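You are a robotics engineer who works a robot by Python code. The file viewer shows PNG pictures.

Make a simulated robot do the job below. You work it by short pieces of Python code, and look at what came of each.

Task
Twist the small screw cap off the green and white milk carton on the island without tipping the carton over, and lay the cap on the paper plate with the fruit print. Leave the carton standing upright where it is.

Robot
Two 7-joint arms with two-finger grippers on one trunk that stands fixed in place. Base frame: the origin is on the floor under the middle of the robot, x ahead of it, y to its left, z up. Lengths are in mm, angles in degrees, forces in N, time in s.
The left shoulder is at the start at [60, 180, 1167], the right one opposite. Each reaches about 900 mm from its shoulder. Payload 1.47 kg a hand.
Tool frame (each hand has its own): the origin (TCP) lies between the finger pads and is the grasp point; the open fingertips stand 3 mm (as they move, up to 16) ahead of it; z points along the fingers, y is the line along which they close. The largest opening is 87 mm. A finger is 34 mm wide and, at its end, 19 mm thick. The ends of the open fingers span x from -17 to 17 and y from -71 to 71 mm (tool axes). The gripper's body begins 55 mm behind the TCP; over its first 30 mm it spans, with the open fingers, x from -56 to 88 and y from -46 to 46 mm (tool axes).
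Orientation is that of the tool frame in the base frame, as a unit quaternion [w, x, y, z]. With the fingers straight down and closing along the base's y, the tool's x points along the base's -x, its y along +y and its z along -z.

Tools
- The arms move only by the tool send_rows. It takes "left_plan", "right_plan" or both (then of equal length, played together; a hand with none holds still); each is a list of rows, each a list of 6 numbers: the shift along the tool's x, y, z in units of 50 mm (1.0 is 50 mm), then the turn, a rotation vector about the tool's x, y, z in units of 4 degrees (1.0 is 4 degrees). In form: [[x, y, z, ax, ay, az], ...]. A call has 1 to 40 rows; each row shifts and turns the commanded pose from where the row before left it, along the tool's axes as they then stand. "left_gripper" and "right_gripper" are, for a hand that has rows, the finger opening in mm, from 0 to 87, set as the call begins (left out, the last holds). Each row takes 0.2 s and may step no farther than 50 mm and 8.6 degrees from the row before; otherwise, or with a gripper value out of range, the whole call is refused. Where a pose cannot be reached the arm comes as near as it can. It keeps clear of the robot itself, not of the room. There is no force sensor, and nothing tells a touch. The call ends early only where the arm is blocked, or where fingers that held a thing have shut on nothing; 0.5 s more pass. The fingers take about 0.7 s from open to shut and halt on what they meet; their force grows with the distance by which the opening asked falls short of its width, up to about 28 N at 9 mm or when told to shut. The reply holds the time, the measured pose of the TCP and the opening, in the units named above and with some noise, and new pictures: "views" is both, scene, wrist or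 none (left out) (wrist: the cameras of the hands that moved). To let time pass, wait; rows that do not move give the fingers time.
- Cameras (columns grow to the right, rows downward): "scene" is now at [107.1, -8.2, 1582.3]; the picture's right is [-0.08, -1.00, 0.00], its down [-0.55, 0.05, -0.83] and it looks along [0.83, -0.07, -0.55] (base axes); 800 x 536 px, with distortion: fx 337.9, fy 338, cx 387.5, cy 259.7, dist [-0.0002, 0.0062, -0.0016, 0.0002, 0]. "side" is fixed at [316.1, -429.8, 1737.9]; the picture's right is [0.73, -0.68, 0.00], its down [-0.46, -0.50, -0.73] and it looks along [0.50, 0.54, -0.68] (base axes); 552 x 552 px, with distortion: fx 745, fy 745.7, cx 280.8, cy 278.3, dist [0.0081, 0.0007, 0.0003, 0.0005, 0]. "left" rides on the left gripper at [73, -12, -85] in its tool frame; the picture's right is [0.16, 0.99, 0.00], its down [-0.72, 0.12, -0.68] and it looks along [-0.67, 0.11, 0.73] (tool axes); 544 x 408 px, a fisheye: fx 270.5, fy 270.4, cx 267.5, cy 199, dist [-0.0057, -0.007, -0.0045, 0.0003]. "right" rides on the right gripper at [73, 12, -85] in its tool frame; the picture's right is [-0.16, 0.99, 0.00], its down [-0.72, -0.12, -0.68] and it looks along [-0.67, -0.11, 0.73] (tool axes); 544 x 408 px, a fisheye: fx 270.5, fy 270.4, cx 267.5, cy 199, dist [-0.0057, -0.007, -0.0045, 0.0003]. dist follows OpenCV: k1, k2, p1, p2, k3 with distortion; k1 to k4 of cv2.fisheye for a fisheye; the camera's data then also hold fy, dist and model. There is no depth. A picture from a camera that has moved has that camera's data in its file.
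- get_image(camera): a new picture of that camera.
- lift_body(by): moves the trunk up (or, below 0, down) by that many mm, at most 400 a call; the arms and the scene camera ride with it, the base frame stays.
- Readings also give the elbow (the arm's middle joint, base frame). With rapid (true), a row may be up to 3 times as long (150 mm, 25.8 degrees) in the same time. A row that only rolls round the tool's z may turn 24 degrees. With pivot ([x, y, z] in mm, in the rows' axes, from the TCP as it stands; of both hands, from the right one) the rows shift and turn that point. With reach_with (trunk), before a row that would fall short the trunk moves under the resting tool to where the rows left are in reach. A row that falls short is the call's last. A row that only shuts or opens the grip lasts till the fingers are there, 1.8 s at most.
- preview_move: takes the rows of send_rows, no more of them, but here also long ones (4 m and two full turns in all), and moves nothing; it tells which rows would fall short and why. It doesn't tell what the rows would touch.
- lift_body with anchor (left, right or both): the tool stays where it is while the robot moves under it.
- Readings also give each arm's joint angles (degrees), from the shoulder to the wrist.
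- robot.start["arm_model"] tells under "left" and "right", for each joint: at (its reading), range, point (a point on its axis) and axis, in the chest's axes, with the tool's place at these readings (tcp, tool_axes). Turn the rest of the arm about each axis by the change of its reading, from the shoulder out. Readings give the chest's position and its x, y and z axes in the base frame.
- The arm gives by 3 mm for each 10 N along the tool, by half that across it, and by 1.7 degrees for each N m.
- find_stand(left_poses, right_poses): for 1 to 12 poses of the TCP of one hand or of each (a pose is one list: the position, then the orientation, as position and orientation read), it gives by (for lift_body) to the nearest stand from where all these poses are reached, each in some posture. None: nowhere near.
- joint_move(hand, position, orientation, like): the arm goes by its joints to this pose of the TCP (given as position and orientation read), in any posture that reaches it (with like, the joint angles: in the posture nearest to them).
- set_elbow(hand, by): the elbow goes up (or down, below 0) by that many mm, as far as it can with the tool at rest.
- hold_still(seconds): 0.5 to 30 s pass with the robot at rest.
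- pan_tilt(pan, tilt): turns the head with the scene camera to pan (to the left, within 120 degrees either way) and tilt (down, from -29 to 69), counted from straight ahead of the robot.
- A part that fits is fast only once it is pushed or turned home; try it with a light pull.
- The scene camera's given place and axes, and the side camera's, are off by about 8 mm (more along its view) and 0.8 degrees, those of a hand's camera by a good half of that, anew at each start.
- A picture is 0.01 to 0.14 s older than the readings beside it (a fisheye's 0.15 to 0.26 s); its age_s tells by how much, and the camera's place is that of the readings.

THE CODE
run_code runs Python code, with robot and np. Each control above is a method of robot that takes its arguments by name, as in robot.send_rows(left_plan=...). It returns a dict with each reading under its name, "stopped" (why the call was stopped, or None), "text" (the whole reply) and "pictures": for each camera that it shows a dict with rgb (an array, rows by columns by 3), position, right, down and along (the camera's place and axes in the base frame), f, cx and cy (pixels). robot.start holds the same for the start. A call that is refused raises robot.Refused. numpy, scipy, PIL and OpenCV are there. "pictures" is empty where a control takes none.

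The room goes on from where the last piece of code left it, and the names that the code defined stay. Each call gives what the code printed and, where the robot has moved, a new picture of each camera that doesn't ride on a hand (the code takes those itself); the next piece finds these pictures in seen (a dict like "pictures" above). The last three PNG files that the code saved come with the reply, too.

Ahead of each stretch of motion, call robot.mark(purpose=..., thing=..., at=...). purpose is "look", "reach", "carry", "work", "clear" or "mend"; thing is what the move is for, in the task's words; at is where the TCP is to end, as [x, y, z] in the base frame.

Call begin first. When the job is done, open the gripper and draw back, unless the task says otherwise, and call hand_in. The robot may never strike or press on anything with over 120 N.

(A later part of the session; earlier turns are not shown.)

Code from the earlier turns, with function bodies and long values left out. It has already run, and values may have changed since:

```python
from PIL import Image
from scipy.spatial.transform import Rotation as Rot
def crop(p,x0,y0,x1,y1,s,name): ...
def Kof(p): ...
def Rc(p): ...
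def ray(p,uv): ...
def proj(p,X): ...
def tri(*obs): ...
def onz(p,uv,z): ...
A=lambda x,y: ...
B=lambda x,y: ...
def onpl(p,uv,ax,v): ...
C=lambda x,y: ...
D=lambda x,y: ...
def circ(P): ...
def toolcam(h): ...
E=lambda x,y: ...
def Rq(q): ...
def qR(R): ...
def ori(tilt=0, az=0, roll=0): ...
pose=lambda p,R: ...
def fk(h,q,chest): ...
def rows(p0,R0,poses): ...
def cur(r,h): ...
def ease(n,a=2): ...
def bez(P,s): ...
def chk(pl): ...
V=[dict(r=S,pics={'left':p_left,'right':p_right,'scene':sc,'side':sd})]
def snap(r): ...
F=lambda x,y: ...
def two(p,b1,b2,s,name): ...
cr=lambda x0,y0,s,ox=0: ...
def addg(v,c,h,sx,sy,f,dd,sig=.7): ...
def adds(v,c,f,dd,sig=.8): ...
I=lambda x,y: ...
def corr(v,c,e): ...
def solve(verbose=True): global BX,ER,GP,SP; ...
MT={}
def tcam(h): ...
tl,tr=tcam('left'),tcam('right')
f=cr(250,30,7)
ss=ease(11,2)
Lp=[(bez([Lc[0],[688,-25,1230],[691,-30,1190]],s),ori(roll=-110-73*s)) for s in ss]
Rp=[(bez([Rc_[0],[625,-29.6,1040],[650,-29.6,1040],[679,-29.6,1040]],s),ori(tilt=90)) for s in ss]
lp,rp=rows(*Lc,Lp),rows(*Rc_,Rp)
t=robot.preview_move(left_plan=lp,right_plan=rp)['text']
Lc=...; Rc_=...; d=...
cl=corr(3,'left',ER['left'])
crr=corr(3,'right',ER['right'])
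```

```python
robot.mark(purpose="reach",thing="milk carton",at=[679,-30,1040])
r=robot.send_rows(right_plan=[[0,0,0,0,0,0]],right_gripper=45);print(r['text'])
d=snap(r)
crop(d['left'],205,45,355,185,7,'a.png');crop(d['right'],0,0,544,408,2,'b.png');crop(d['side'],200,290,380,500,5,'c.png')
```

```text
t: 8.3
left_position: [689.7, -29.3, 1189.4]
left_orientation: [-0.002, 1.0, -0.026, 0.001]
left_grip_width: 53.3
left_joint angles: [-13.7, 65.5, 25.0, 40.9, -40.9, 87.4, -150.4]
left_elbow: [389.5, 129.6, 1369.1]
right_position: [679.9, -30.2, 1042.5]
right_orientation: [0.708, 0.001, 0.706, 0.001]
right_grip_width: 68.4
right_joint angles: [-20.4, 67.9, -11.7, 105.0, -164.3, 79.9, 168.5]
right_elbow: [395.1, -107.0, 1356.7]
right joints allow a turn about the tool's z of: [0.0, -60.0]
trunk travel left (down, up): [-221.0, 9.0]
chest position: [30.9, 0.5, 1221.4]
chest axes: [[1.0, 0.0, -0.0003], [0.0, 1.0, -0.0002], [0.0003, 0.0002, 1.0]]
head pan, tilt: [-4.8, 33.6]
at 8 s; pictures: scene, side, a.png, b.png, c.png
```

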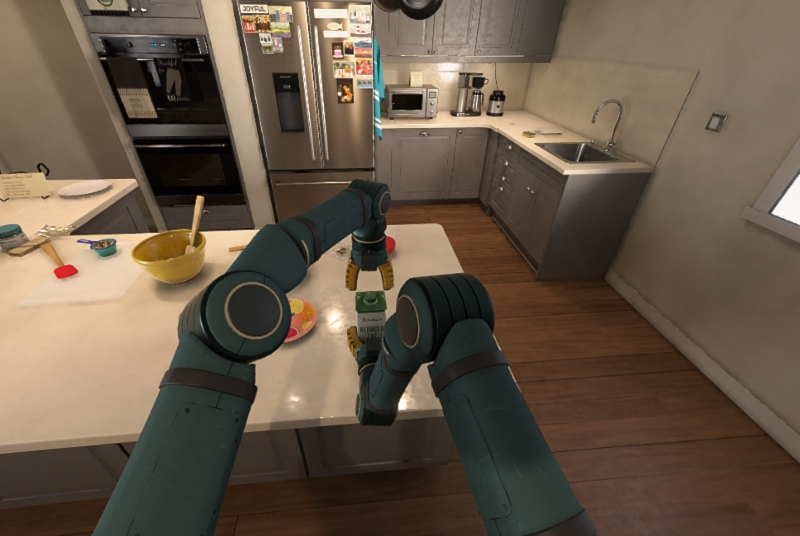

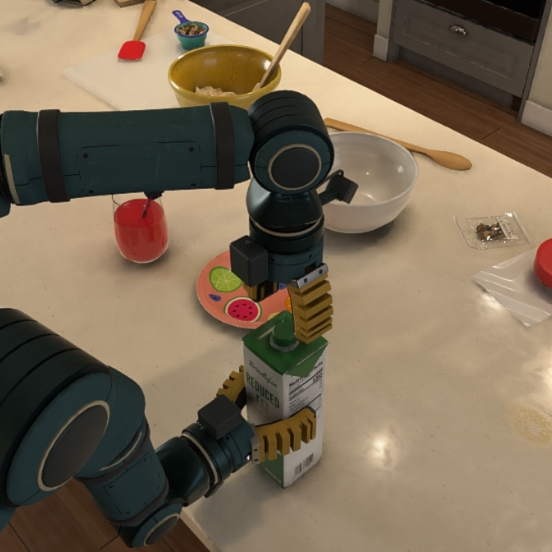

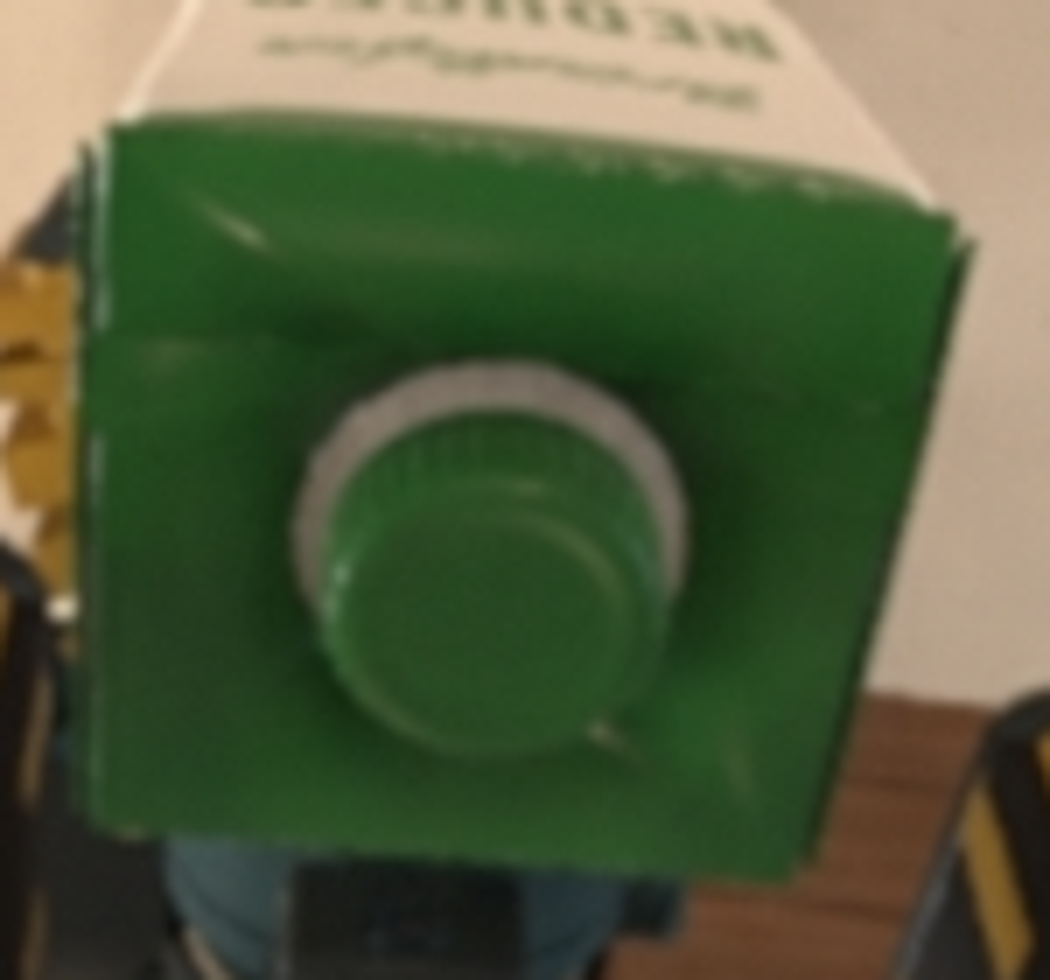

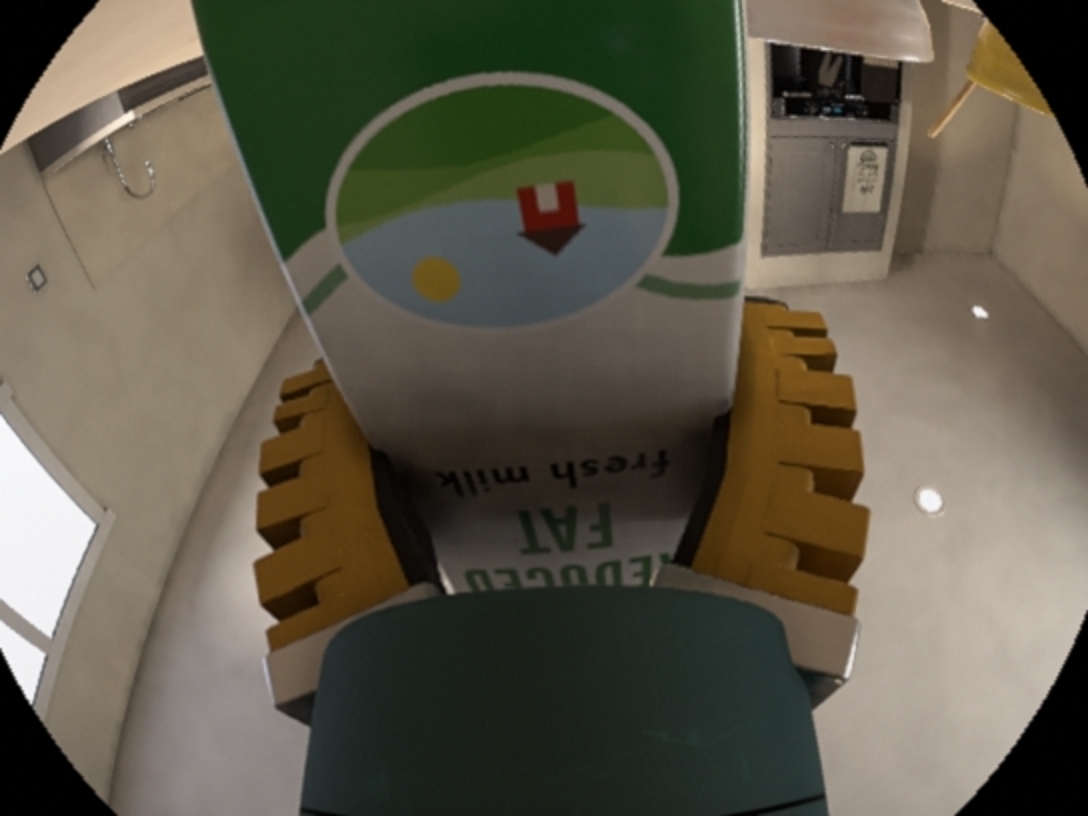

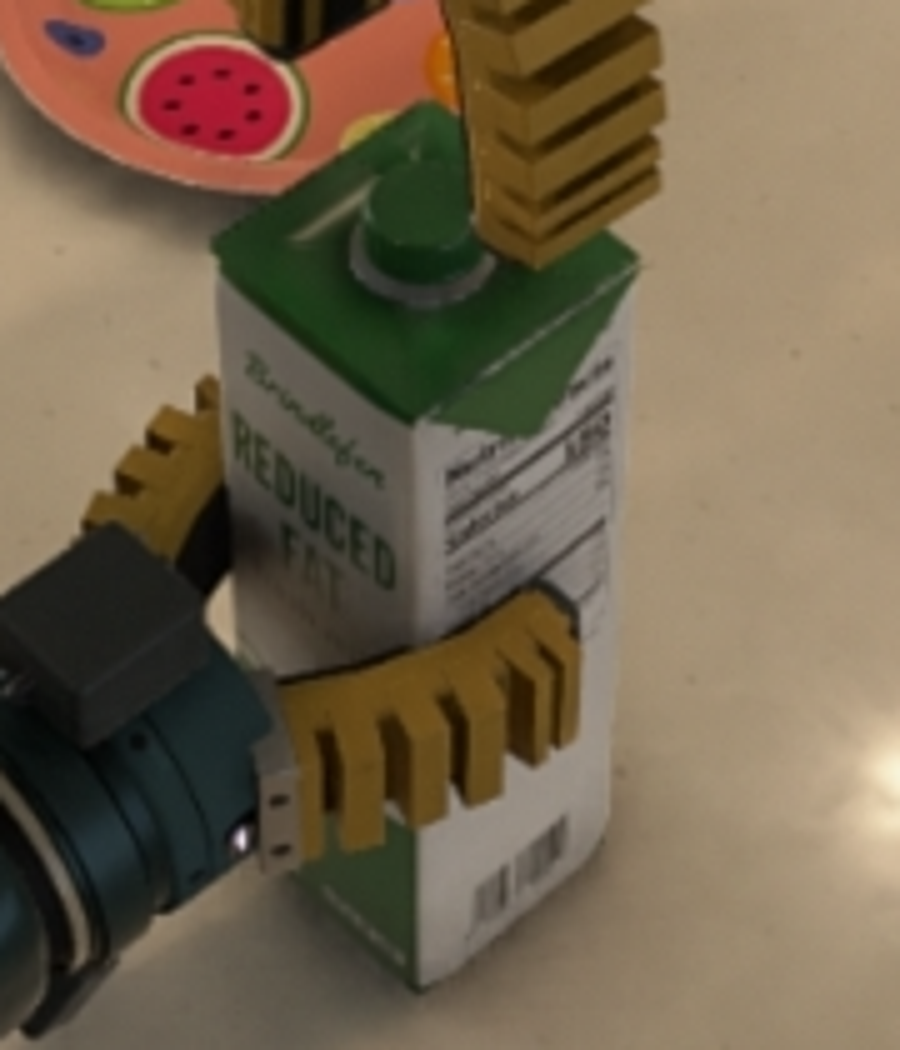

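```python
def camtcp(pp,h):
    R=Rot.from_matrix(Rc(pp)@MT[h][1].T);return pp['position']-R.apply(MT[h][0]),R
print([camtcp(V[i]['pics']['left'],'left')[0] for i in (2,3,4)])
cl=corr(4,'left',ER['left']);f=cr(205,45,7)
c=circ([onz(cl,f(*q),1149.5) for q in [(322,600),(360,705),(490,760),(620,710),(660,610),(615,512),(495,470),(375,510)]]);print(c)
off=camtcp(V[4]['pics']['left'],'left')[0]-Lc[0];print(off)
G=np.array([c[0][0],c[0][1],1156.0])-off;print(G)
Lp=[(bez([Lc[0],G],s),ori(roll=-183-7*s)) for s in ease(4,1)]
lp=rows(*Lc,Lp);t=robot.preview_move(left_plan=lp)['text'];print(t)
if 'every row' in t and np.linalg.norm(G-[691,-30.5,1156])<3:
    robot.mark(purpose="reach",thing="screw cap",at=G.tolist())
    r=robot.send_rows(left_plan=lp,left_gripper=42);print(r['text']);Lc=Lp[-1]
    d=snap(r)
    crop(d['left'],170,70,390,230,5,'a.png');crop(d['side'],220,280,350,400,7,'b.png');crop(d['scene'],335,265,410,335,10,'c.png')
```

```text
[array([ 664.1 ,   16.14, 1250.34]), array([ 690.3 ,  -30.38, 1187.8 ]), array([ 692.23,  -28.96, 1188.76])]
(array([691.2, -29.3]), np.float64(12.9), array([ 0.2, -0.1, -0.1,  0.1, -0. ,  0.1, -0.2, -0. ]))
[ 1.23  1.04 -1.24]
[ 689.97  -30.34 1157.24]
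every row is in reach
t: 9.5
left_position: [689.5, -29.8, 1156.9]
left_orientation: [-0.002, 0.996, -0.088, 0.002]
left_grip_width: 43.9
left_joint angles: [-11.8, 66.0, 25.5, 45.3, -42.0, 83.2, -155.8]
left_elbow: [394.1, 137.0, 1358.2]
right_position: [679.7, -30.2, 1042.5]
right_orientation: [0.708, 0.0, 0.707, 0.002]
right_grip_width: 68.4
right_joint angles: [-20.4, 67.9, -11.7, 105.0, -164.3, 79.9, 168.5]
right_elbow: [395.1, -107.0, 1356.7]
left joints allow a turn about the tool's z of: [20.0, -350.0]
trunk travel left (down, up): [-221.0, 9.0]
chest position: [30.8, 0.5, 1221.4]
chest axes: [[1.0, 0.0, -0.0002], [0.0, 1.0, -0.0002], [0.0002, 0.0002, 1.0]]
head pan, tilt: [-4.8, 33.6]
at 10 s; pictures: scene, side, a.png, b.png, c.png
```

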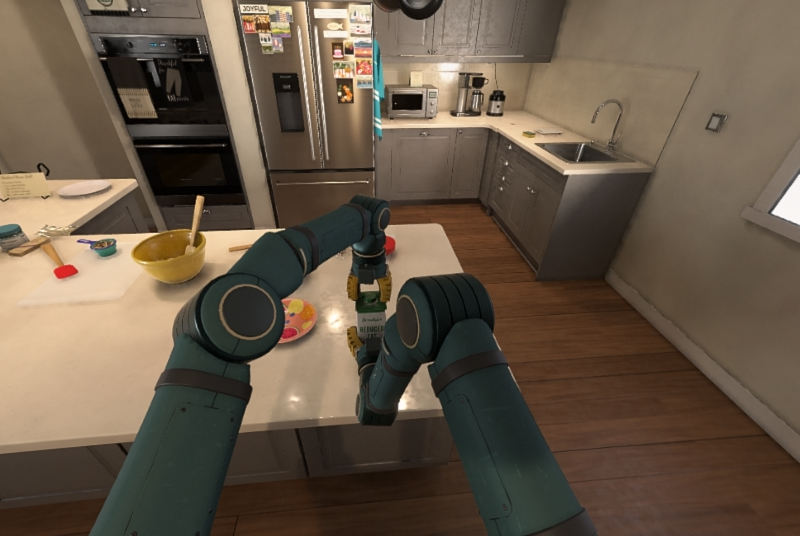

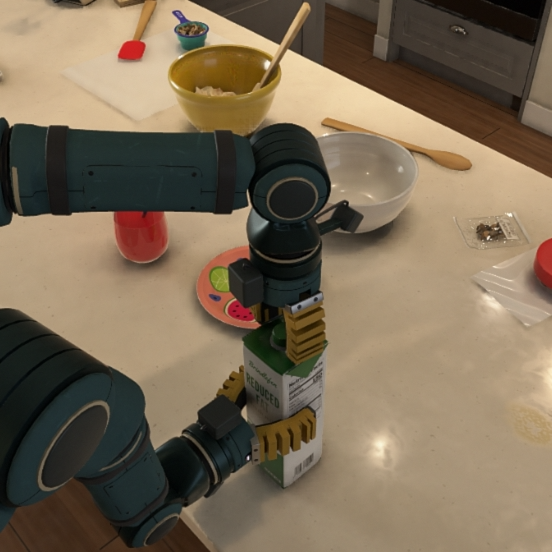

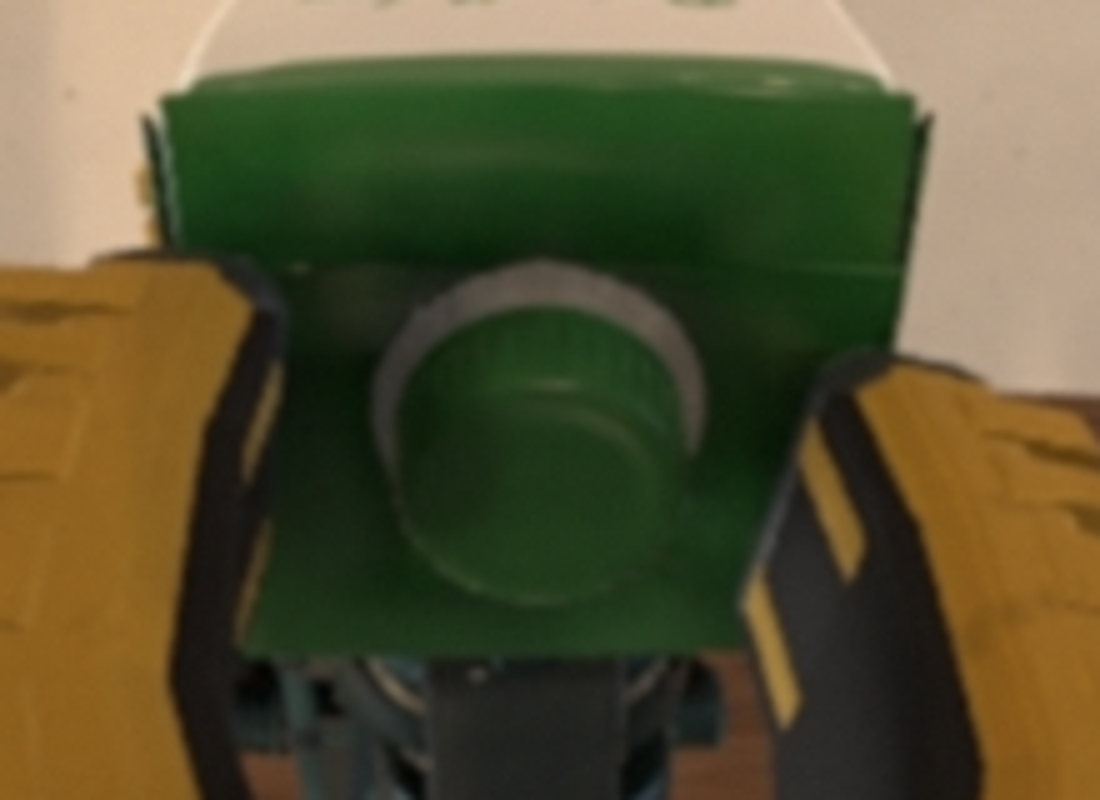

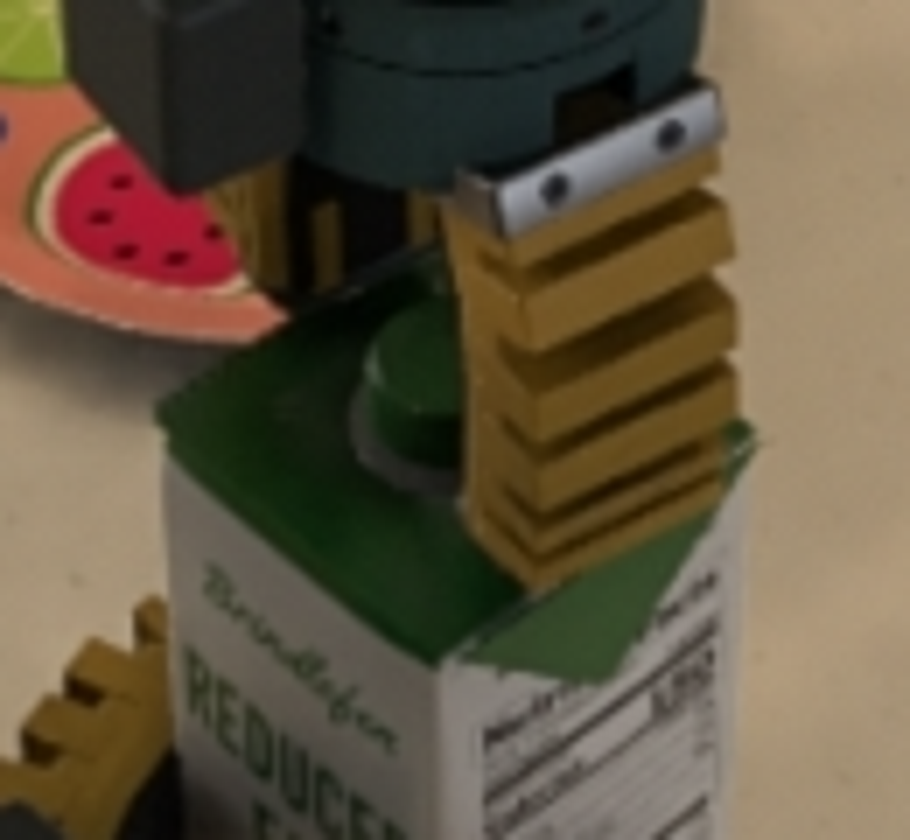

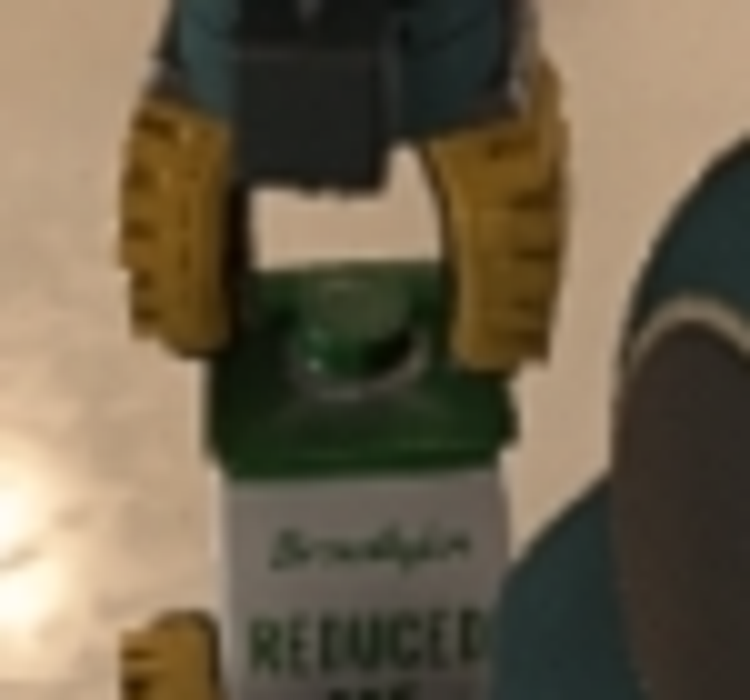

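```python
tl=tcam('left');f=cr(170,70,5)
for z in [5,7,9]:
    print(z,'top',circ([onz(tl,f(*q),z) for q in [(395,480),(425,560),(530,607),(640,565),(688,480),(640,405),(545,378),(440,405)]]))
for z in [16,18,20,22]:
    print(z,'base',circ([onz(tl,f(*q),z) for q in [(400,400),(440,338),(545,305),(640,338),(680,400)]]),'ring',circ([onz(tl,f(*q),z) for q in [(380,455),(372,400),(420,305),(545,257),(660,305),(708,400)]]))
for q in [(215,253),(280,300),(865,350),(820,385)]:print(onpl(tl,f(*q),0,14))
```

```text
5 top (array([0.6, 0.5]), np.float64(12.4), array([ 0. , -0.1,  0.3, -0.5,  0.4,  0. , -0.4,  0.2]))
7 top (array([-0.9,  0.8]), np.float64(12.7), array([ 0.1, -0.2,  0.3, -0.5,  0.4,  0. , -0.3,  0.2]))
9 top (array([-2.3,  1.1]), np.float64(12.9), array([ 0.1, -0.1,  0.2, -0.5,  0.5, -0. , -0.4,  0.2]))
16 base (array([0.2, 0.9]), np.float64(13.2), array([-0. ,  0.1, -0.1,  0. ,  0. ])) ring (array([2.3, 0.5]), np.float64(15.5), array([ 0.2, -0.2, -0.1,  0.3, -0.3,  0.1]))
18 base (array([-1.2,  1.2]), np.float64(13.5), array([-0.1,  0.1, -0. , -0.1,  0. ])) ring (array([1. , 0.8]), np.float64(15.8), array([ 0.2, -0.2, -0.1,  0.3, -0.3,  0.1]))
20 base (array([-2.5,  1.5]), np.float64(13.7), array([-0.1,  0.1, -0. , -0.1,  0. ])) ring (array([-0.3,  1.2]), np.float64(16.1), array([ 0.2, -0.2, -0.1,  0.3, -0.2,  0.1]))
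22 base (array([-3.7,  1.8]), np.float64(13.9), array([-0.1,  0.2, -0.1, -0. ,  0. ])) ring (array([-1.6,  1.4]), np.float64(16.3), array([ 0.1, -0.2, -0.1,  0.3, -0.3,  0.1]))
[ 14.  -29.9  16.9]
[ 14.  -23.3   9.7]
[14.  28.5 16. ]
[14.  22.4  8.1]
at 10 s; pictures: none, as the robot has not moved
```

```python
robot.mark(purpose="work",thing="screw cap",at=[690,-31,1158])
Lp=[(Lc[0]+Lc[1].apply([-.3,.6,0]),Lc[1])]
r=robot.send_rows(left_plan=rows(*Lc,Lp)+[[0]*6]*2,left_gripper=0);Lc=Lp[-1]
print(r['left_grip_width'],r['left_position'],r['stopped'])
d=snap(r);crop(d['left'],170,70,390,230,5,'a.png')
if 20<r['left_grip_width']<30:
    p0=Lc[0];Lp=[(p0+[0,0,.6*s],ori(roll=-190+90*s)) for s in ease(13,2)]
    lp=rows(*Lc,Lp);print(chk(lp))
    r=robot.send_rows(left_plan=lp);print(r['text']);Lc=Lp[-1]
    d=snap(r);crop(d['left'],170,70,390,230,5,'b.png');crop(d['side'],200,290,380,500,5,'c.png')
```

```text
13.9 [688.7, -31.3, 1159.4] None
at 11 s; pictures: scene, side, a.png
```

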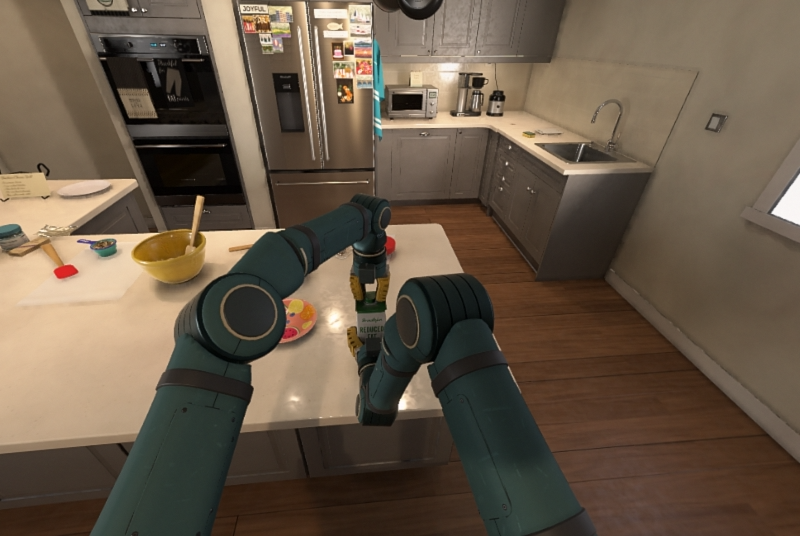

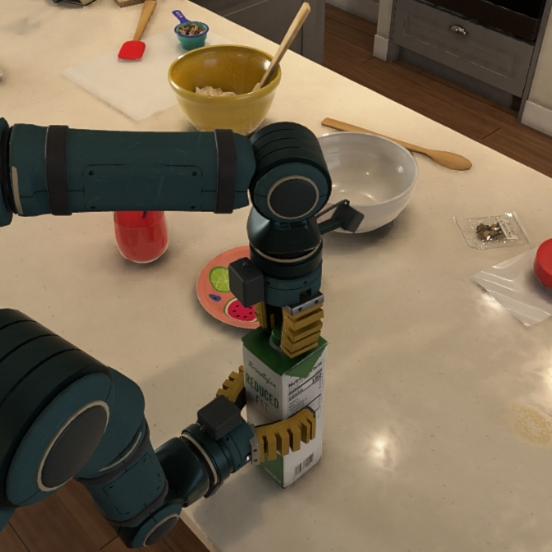

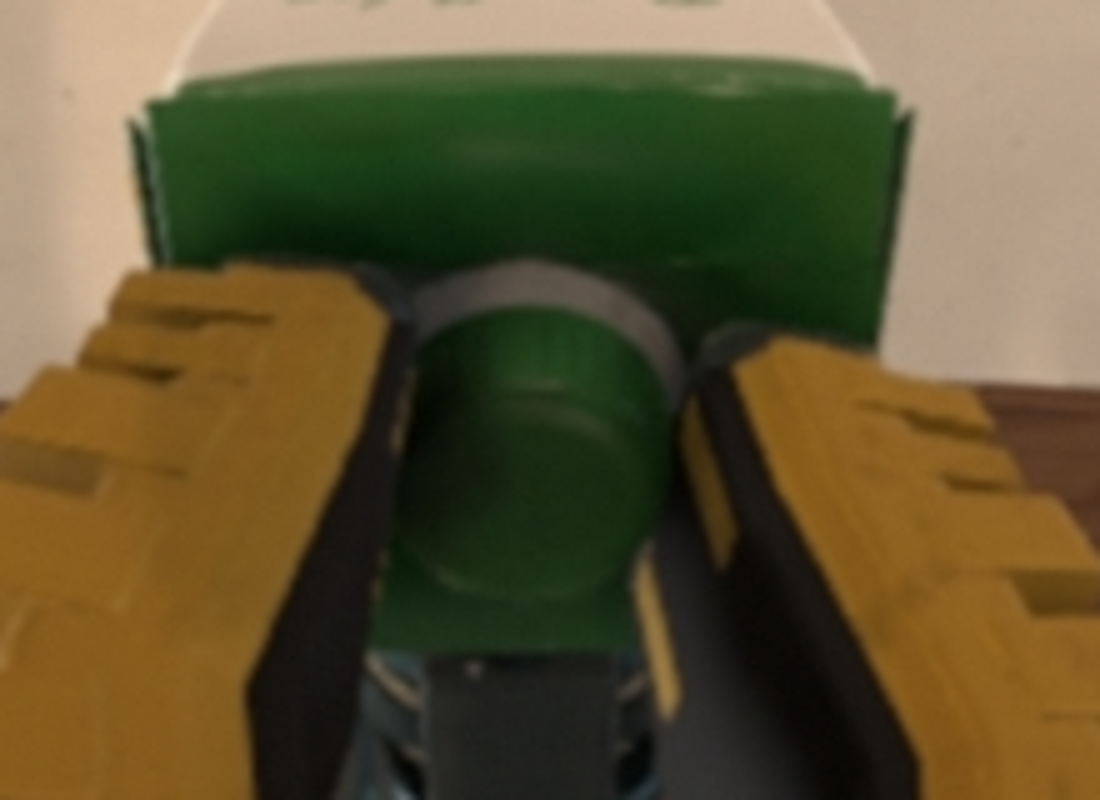

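```python
d0=d
p0=Lc[0];Lp=[(p0+[0,0,.3*s],ori(roll=-190+90*s)) for s in ease(13,2)]
lp=rows(*Lc,Lp);print(chk(lp))
r=robot.send_rows(left_plan=lp);print(r['text']);Lc=Lp[-1]
d=snap(r);crop(d['left'],170,70,390,230,5,'b.png');crop(d['side'],200,290,380,500,5,'c.png')
def cmp(ps,box,s,name,g=.6):
    x0,y0,x1,y1=box
    im=np.hstack([np.array(Image.fromarray(p['rgb'][y0:y1,x0:x1]).resize(((x1-x0)*s,(y1-y0)*s),Image.BICUBIC)) for p in ps]);Image.fromarray((255*(im/255.)**g).astype('uint8')).save(name)
cmp([d0['left'],d['left']],(230,110,320,205),7,'a.png')
```

```text
(13, np.float64(0.0), np.float64(8.2))
t: 13.8
left_position: [689.8, -30.7, 1158.6]
left_orientation: [0.003, 0.769, 0.64, 0.002]
left_grip_width: 13.4
left_joint angles: [-16.8, 64.3, 11.7, 45.5, -29.6, 80.1, -70.3]
left_elbow: [387.5, 122.9, 1377.0]
right_position: [680.0, -30.9, 1042.0]
right_orientation: [0.706, 0.001, 0.708, 0.004]
right_grip_width: 68.4
right_joint angles: [-20.2, 67.7, -11.6, 105.0, -164.3, 79.5, 168.7]
right_elbow: [391.5, -108.5, 1359.9]
left joints allow a turn about the tool's z of: [110.0, -260.0]
trunk travel left (down, up): [-221.0, 9.0]
chest position: [30.4, 0.5, 1221.4]
chest axes: [[1.0, 0.0, 0.0002], [0.0, 1.0, -0.0002], [-0.0002, 0.0002, 1.0]]
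head pan, tilt: [-4.8, 33.6]
at 14 s; pictures: scene, side, b.png, c.png, a.png
```

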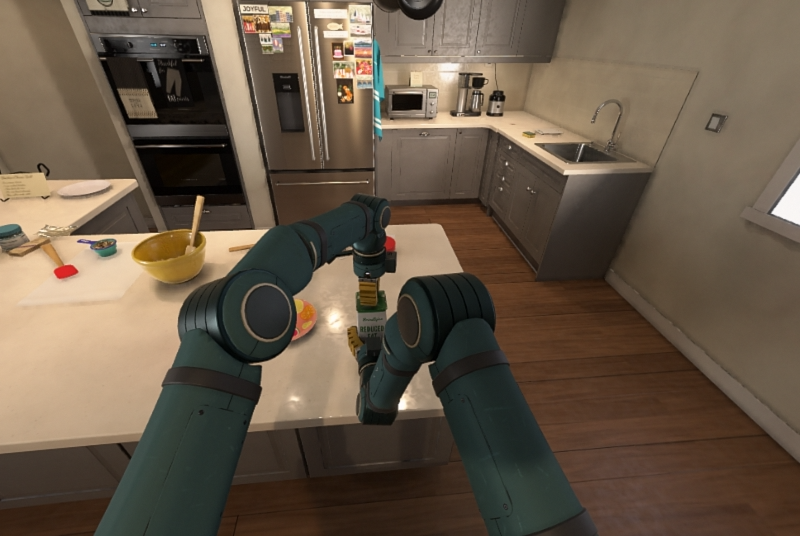

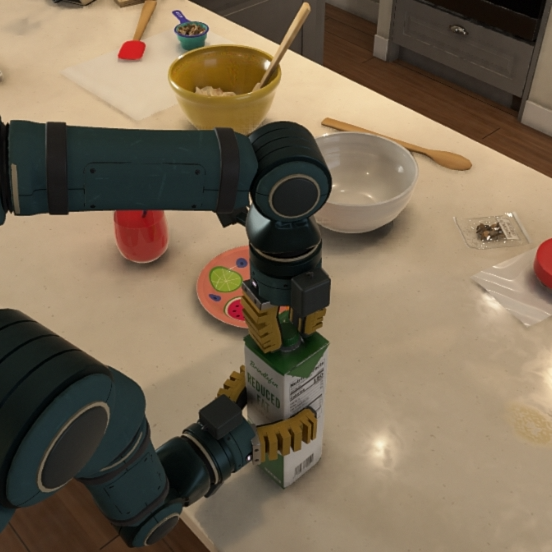

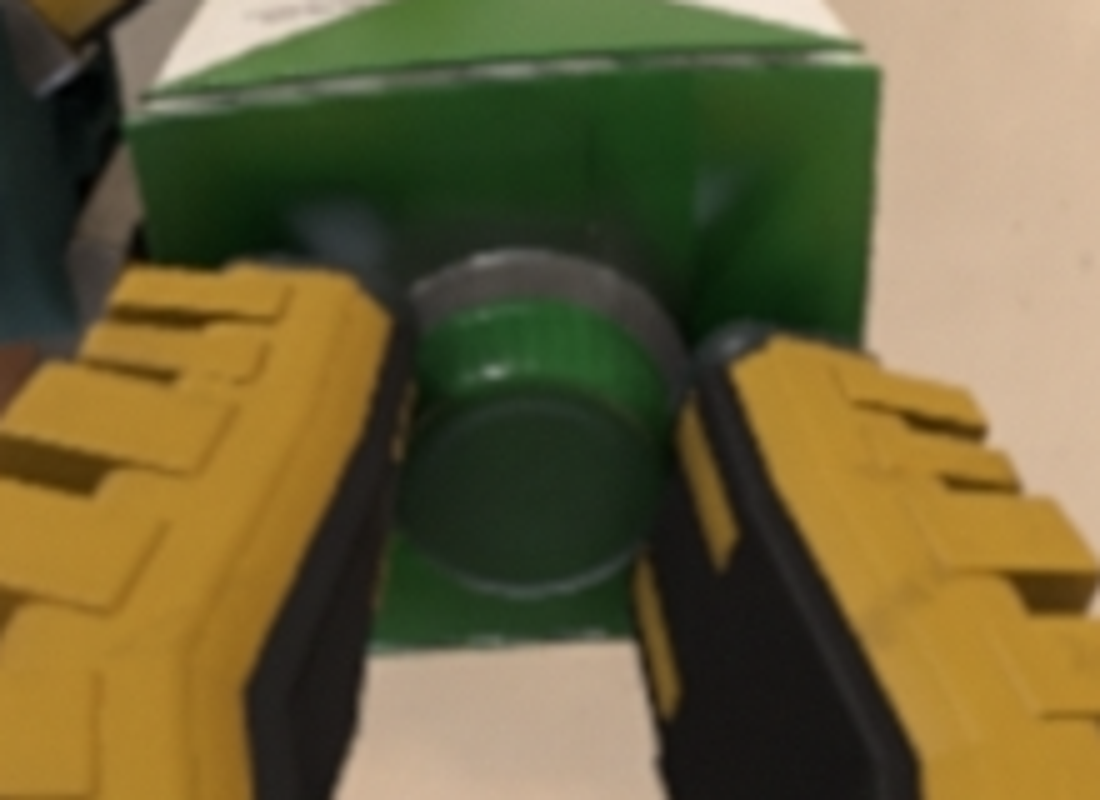

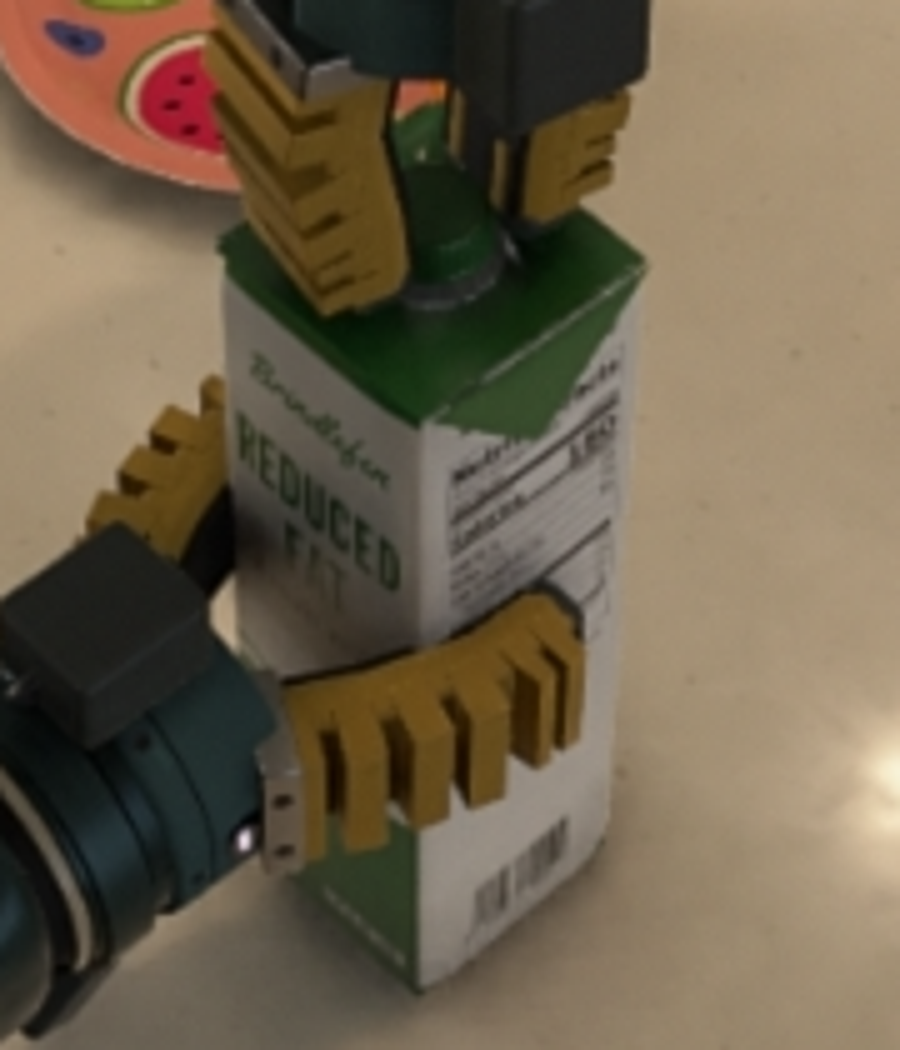

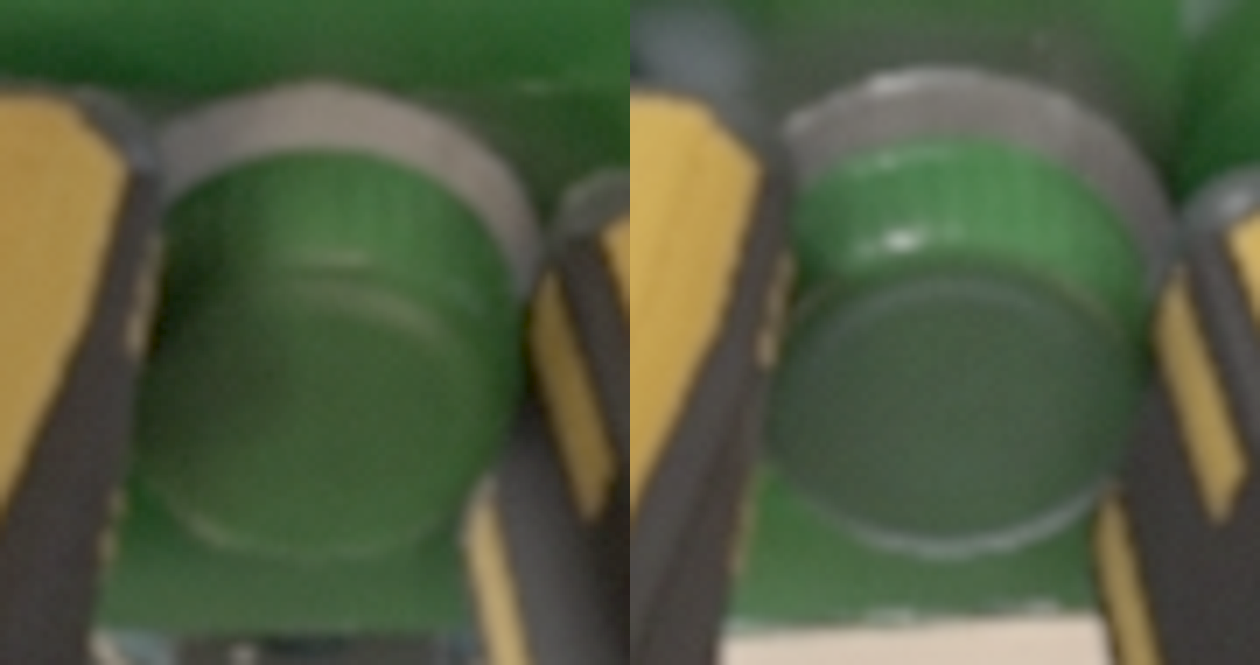

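```python
d1=d
p0=Lc[0];Lp=[(p0+[0,0,1.6*s],ori(roll=-100+255*s)) for s in ease(32,2)]
lp=rows(*Lc,Lp);print(chk(lp));t=robot.preview_move(left_plan=lp)['text'];print(t)
if 'every row' in t:
    robot.mark(purpose="work",thing="screw cap",at=Lp[-1][0].tolist())
    r=robot.send_rows(left_plan=lp);print(r['text']);Lc=Lp[-1]
    d=snap(r);crop(d['left'],0,0,544,408,2,'b.png');crop(d['side'],200,290,380,500,5,'c.png')
    cmp([d0['left'],d['left']],(230,110,320,205),7,'a.png')
```

```text
(32, np.float64(0.1), np.float64(8.5))
every row is in reach
t: 20.4
left_position: [689.5, -32.2, 1161.5]
left_orientation: [-0.001, 0.976, -0.218, -0.001]
left_grip_width: 13.4
left_joint angles: [-31.6, 66.9, -29.8, 44.3, 8.2, 78.5, 170.1]
left_elbow: [363.1, 62.3, 1386.3]
right_position: [679.6, -30.5, 1041.9]
right_orientation: [0.708, 0.001, 0.706, 0.001]
right_grip_width: 68.4
right_joint angles: [-20.3, 68.1, -11.7, 104.9, -164.4, 80.1, 168.5]
right_elbow: [392.6, -107.0, 1357.8]
left joints allow a turn about the tool's z of: [360.0, -10.0]
trunk travel left (down, up): [-221.0, 9.0]
chest position: [30.4, 0.5, 1222.0]
chest axes: [[1.0, 0.0, 0.0001], [0.0, 1.0, -0.0001], [-0.0001, 0.0001, 1.0]]
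head pan, tilt: [-4.8, 33.6]
at 20 s; pictures: scene, side, b.png, c.png, a.png
```

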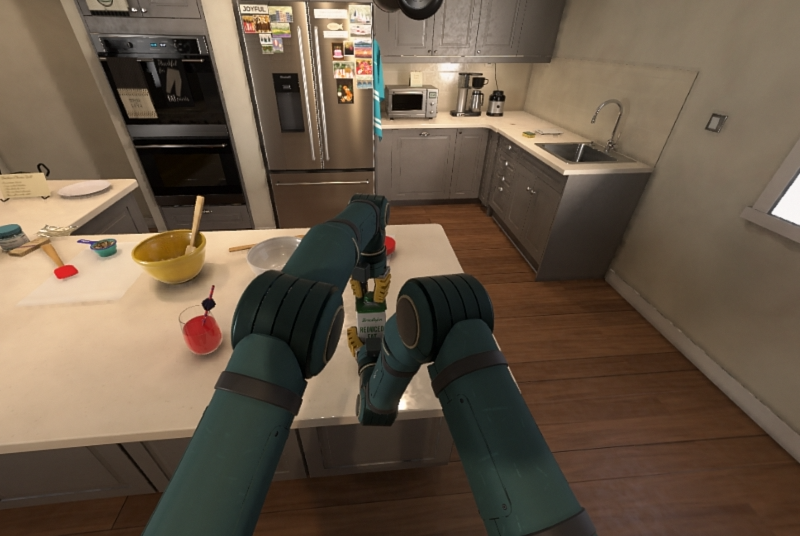

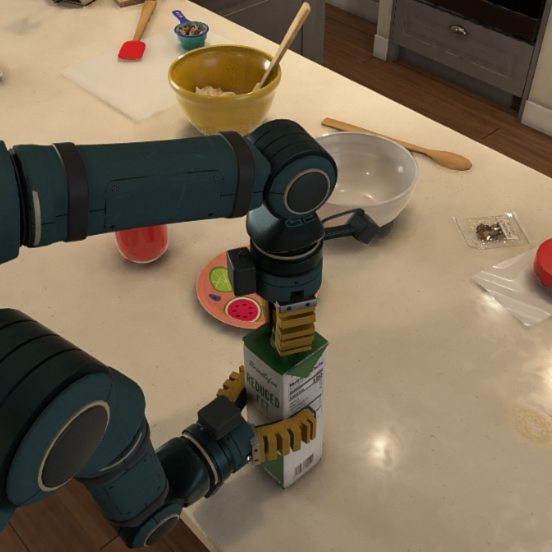

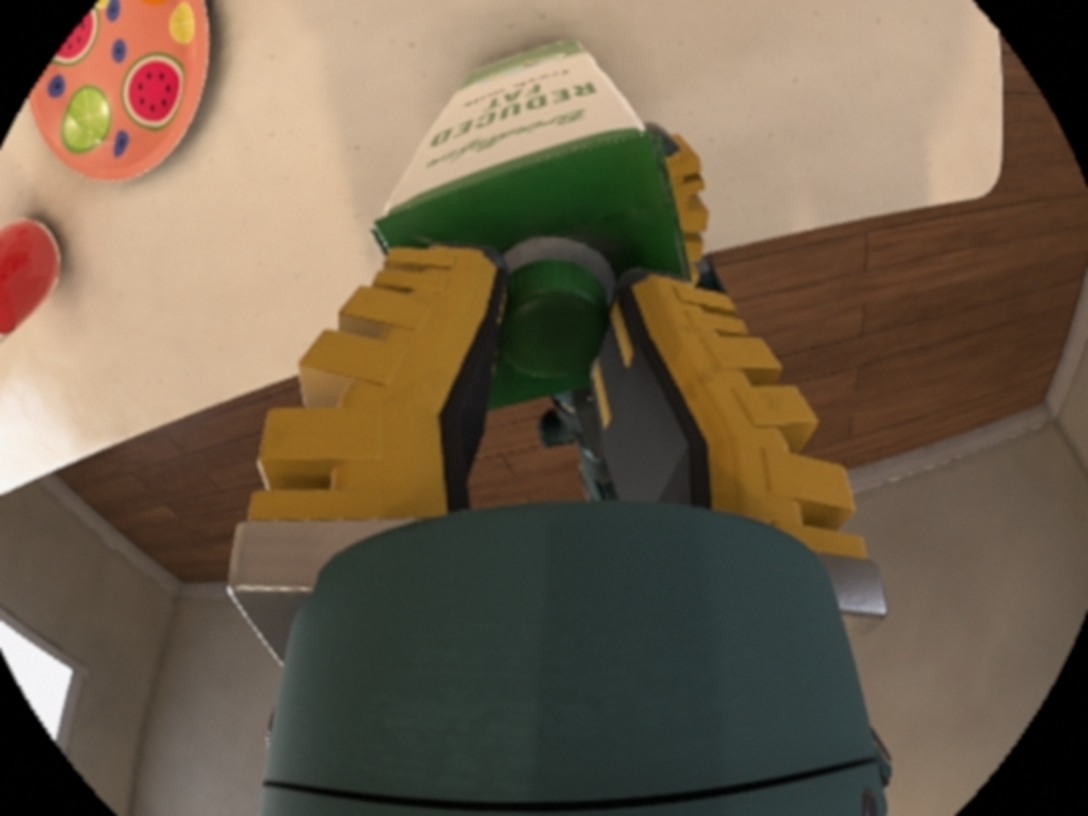

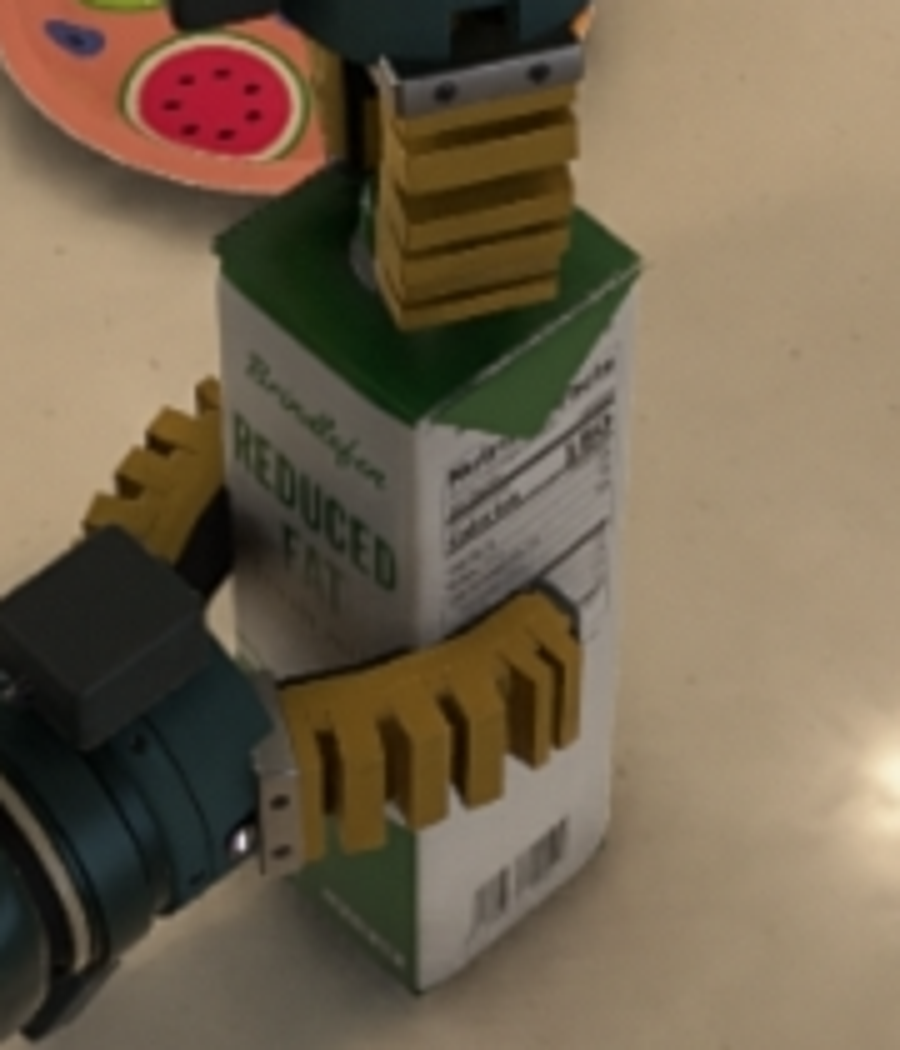

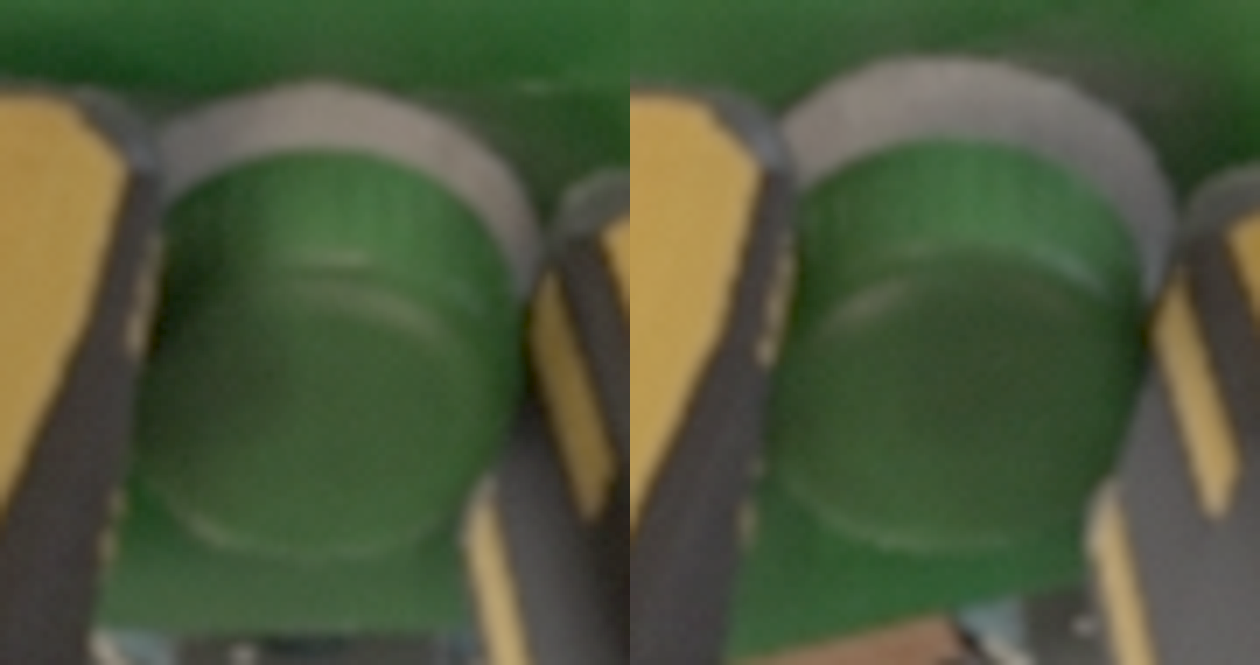

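```python
d2=d
p0=Lc[0];Lp=[(p0+[0,0,5*s],Lc[1]) for s in (.5,1)]
robot.mark(purpose="work",thing="screw cap",at=Lp[-1][0].tolist())
r=robot.send_rows(left_plan=rows(*Lc,Lp));print(r['text']);Lc=Lp[-1]
d=snap(r);cmp([d2['left'],d['left']],(230,100,320,205),7,'a.png');cmp([d2['side'],d['side']],(220,290,350,500),4,'b.png',.8)
```

```text
t: 21.0
left_position: [689.1, -29.9, 1164.5]
left_orientation: [-0.001, 0.976, -0.218, -0.001]
left_grip_width: 12.0
left_joint angles: [-31.6, 66.7, -29.8, 44.2, 8.1, 78.8, 170.1]
left_elbow: [367.6, 62.6, 1385.3]
right_position: [679.6, -30.5, 1041.9]
right_orientation: [0.708, 0.0, 0.706, 0.001]
right_grip_width: 68.4
right_joint angles: [-20.3, 68.0, -11.7, 104.9, -164.3, 80.1, 168.5]
right_elbow: [392.6, -107.0, 1357.8]
left joints allow a turn about the tool's z of: [360.0, -10.0]
trunk travel left (down, up): [-221.0, 9.0]
chest position: [30.7, 0.4, 1222.0]
chest axes: [[1.0, 0.0, -0.0001], [0.0, 1.0, -0.0001], [0.0001, 0.0001, 1.0]]
head pan, tilt: [-4.8, 33.6]
at 21 s; pictures: scene, side, a.png, b.png
```

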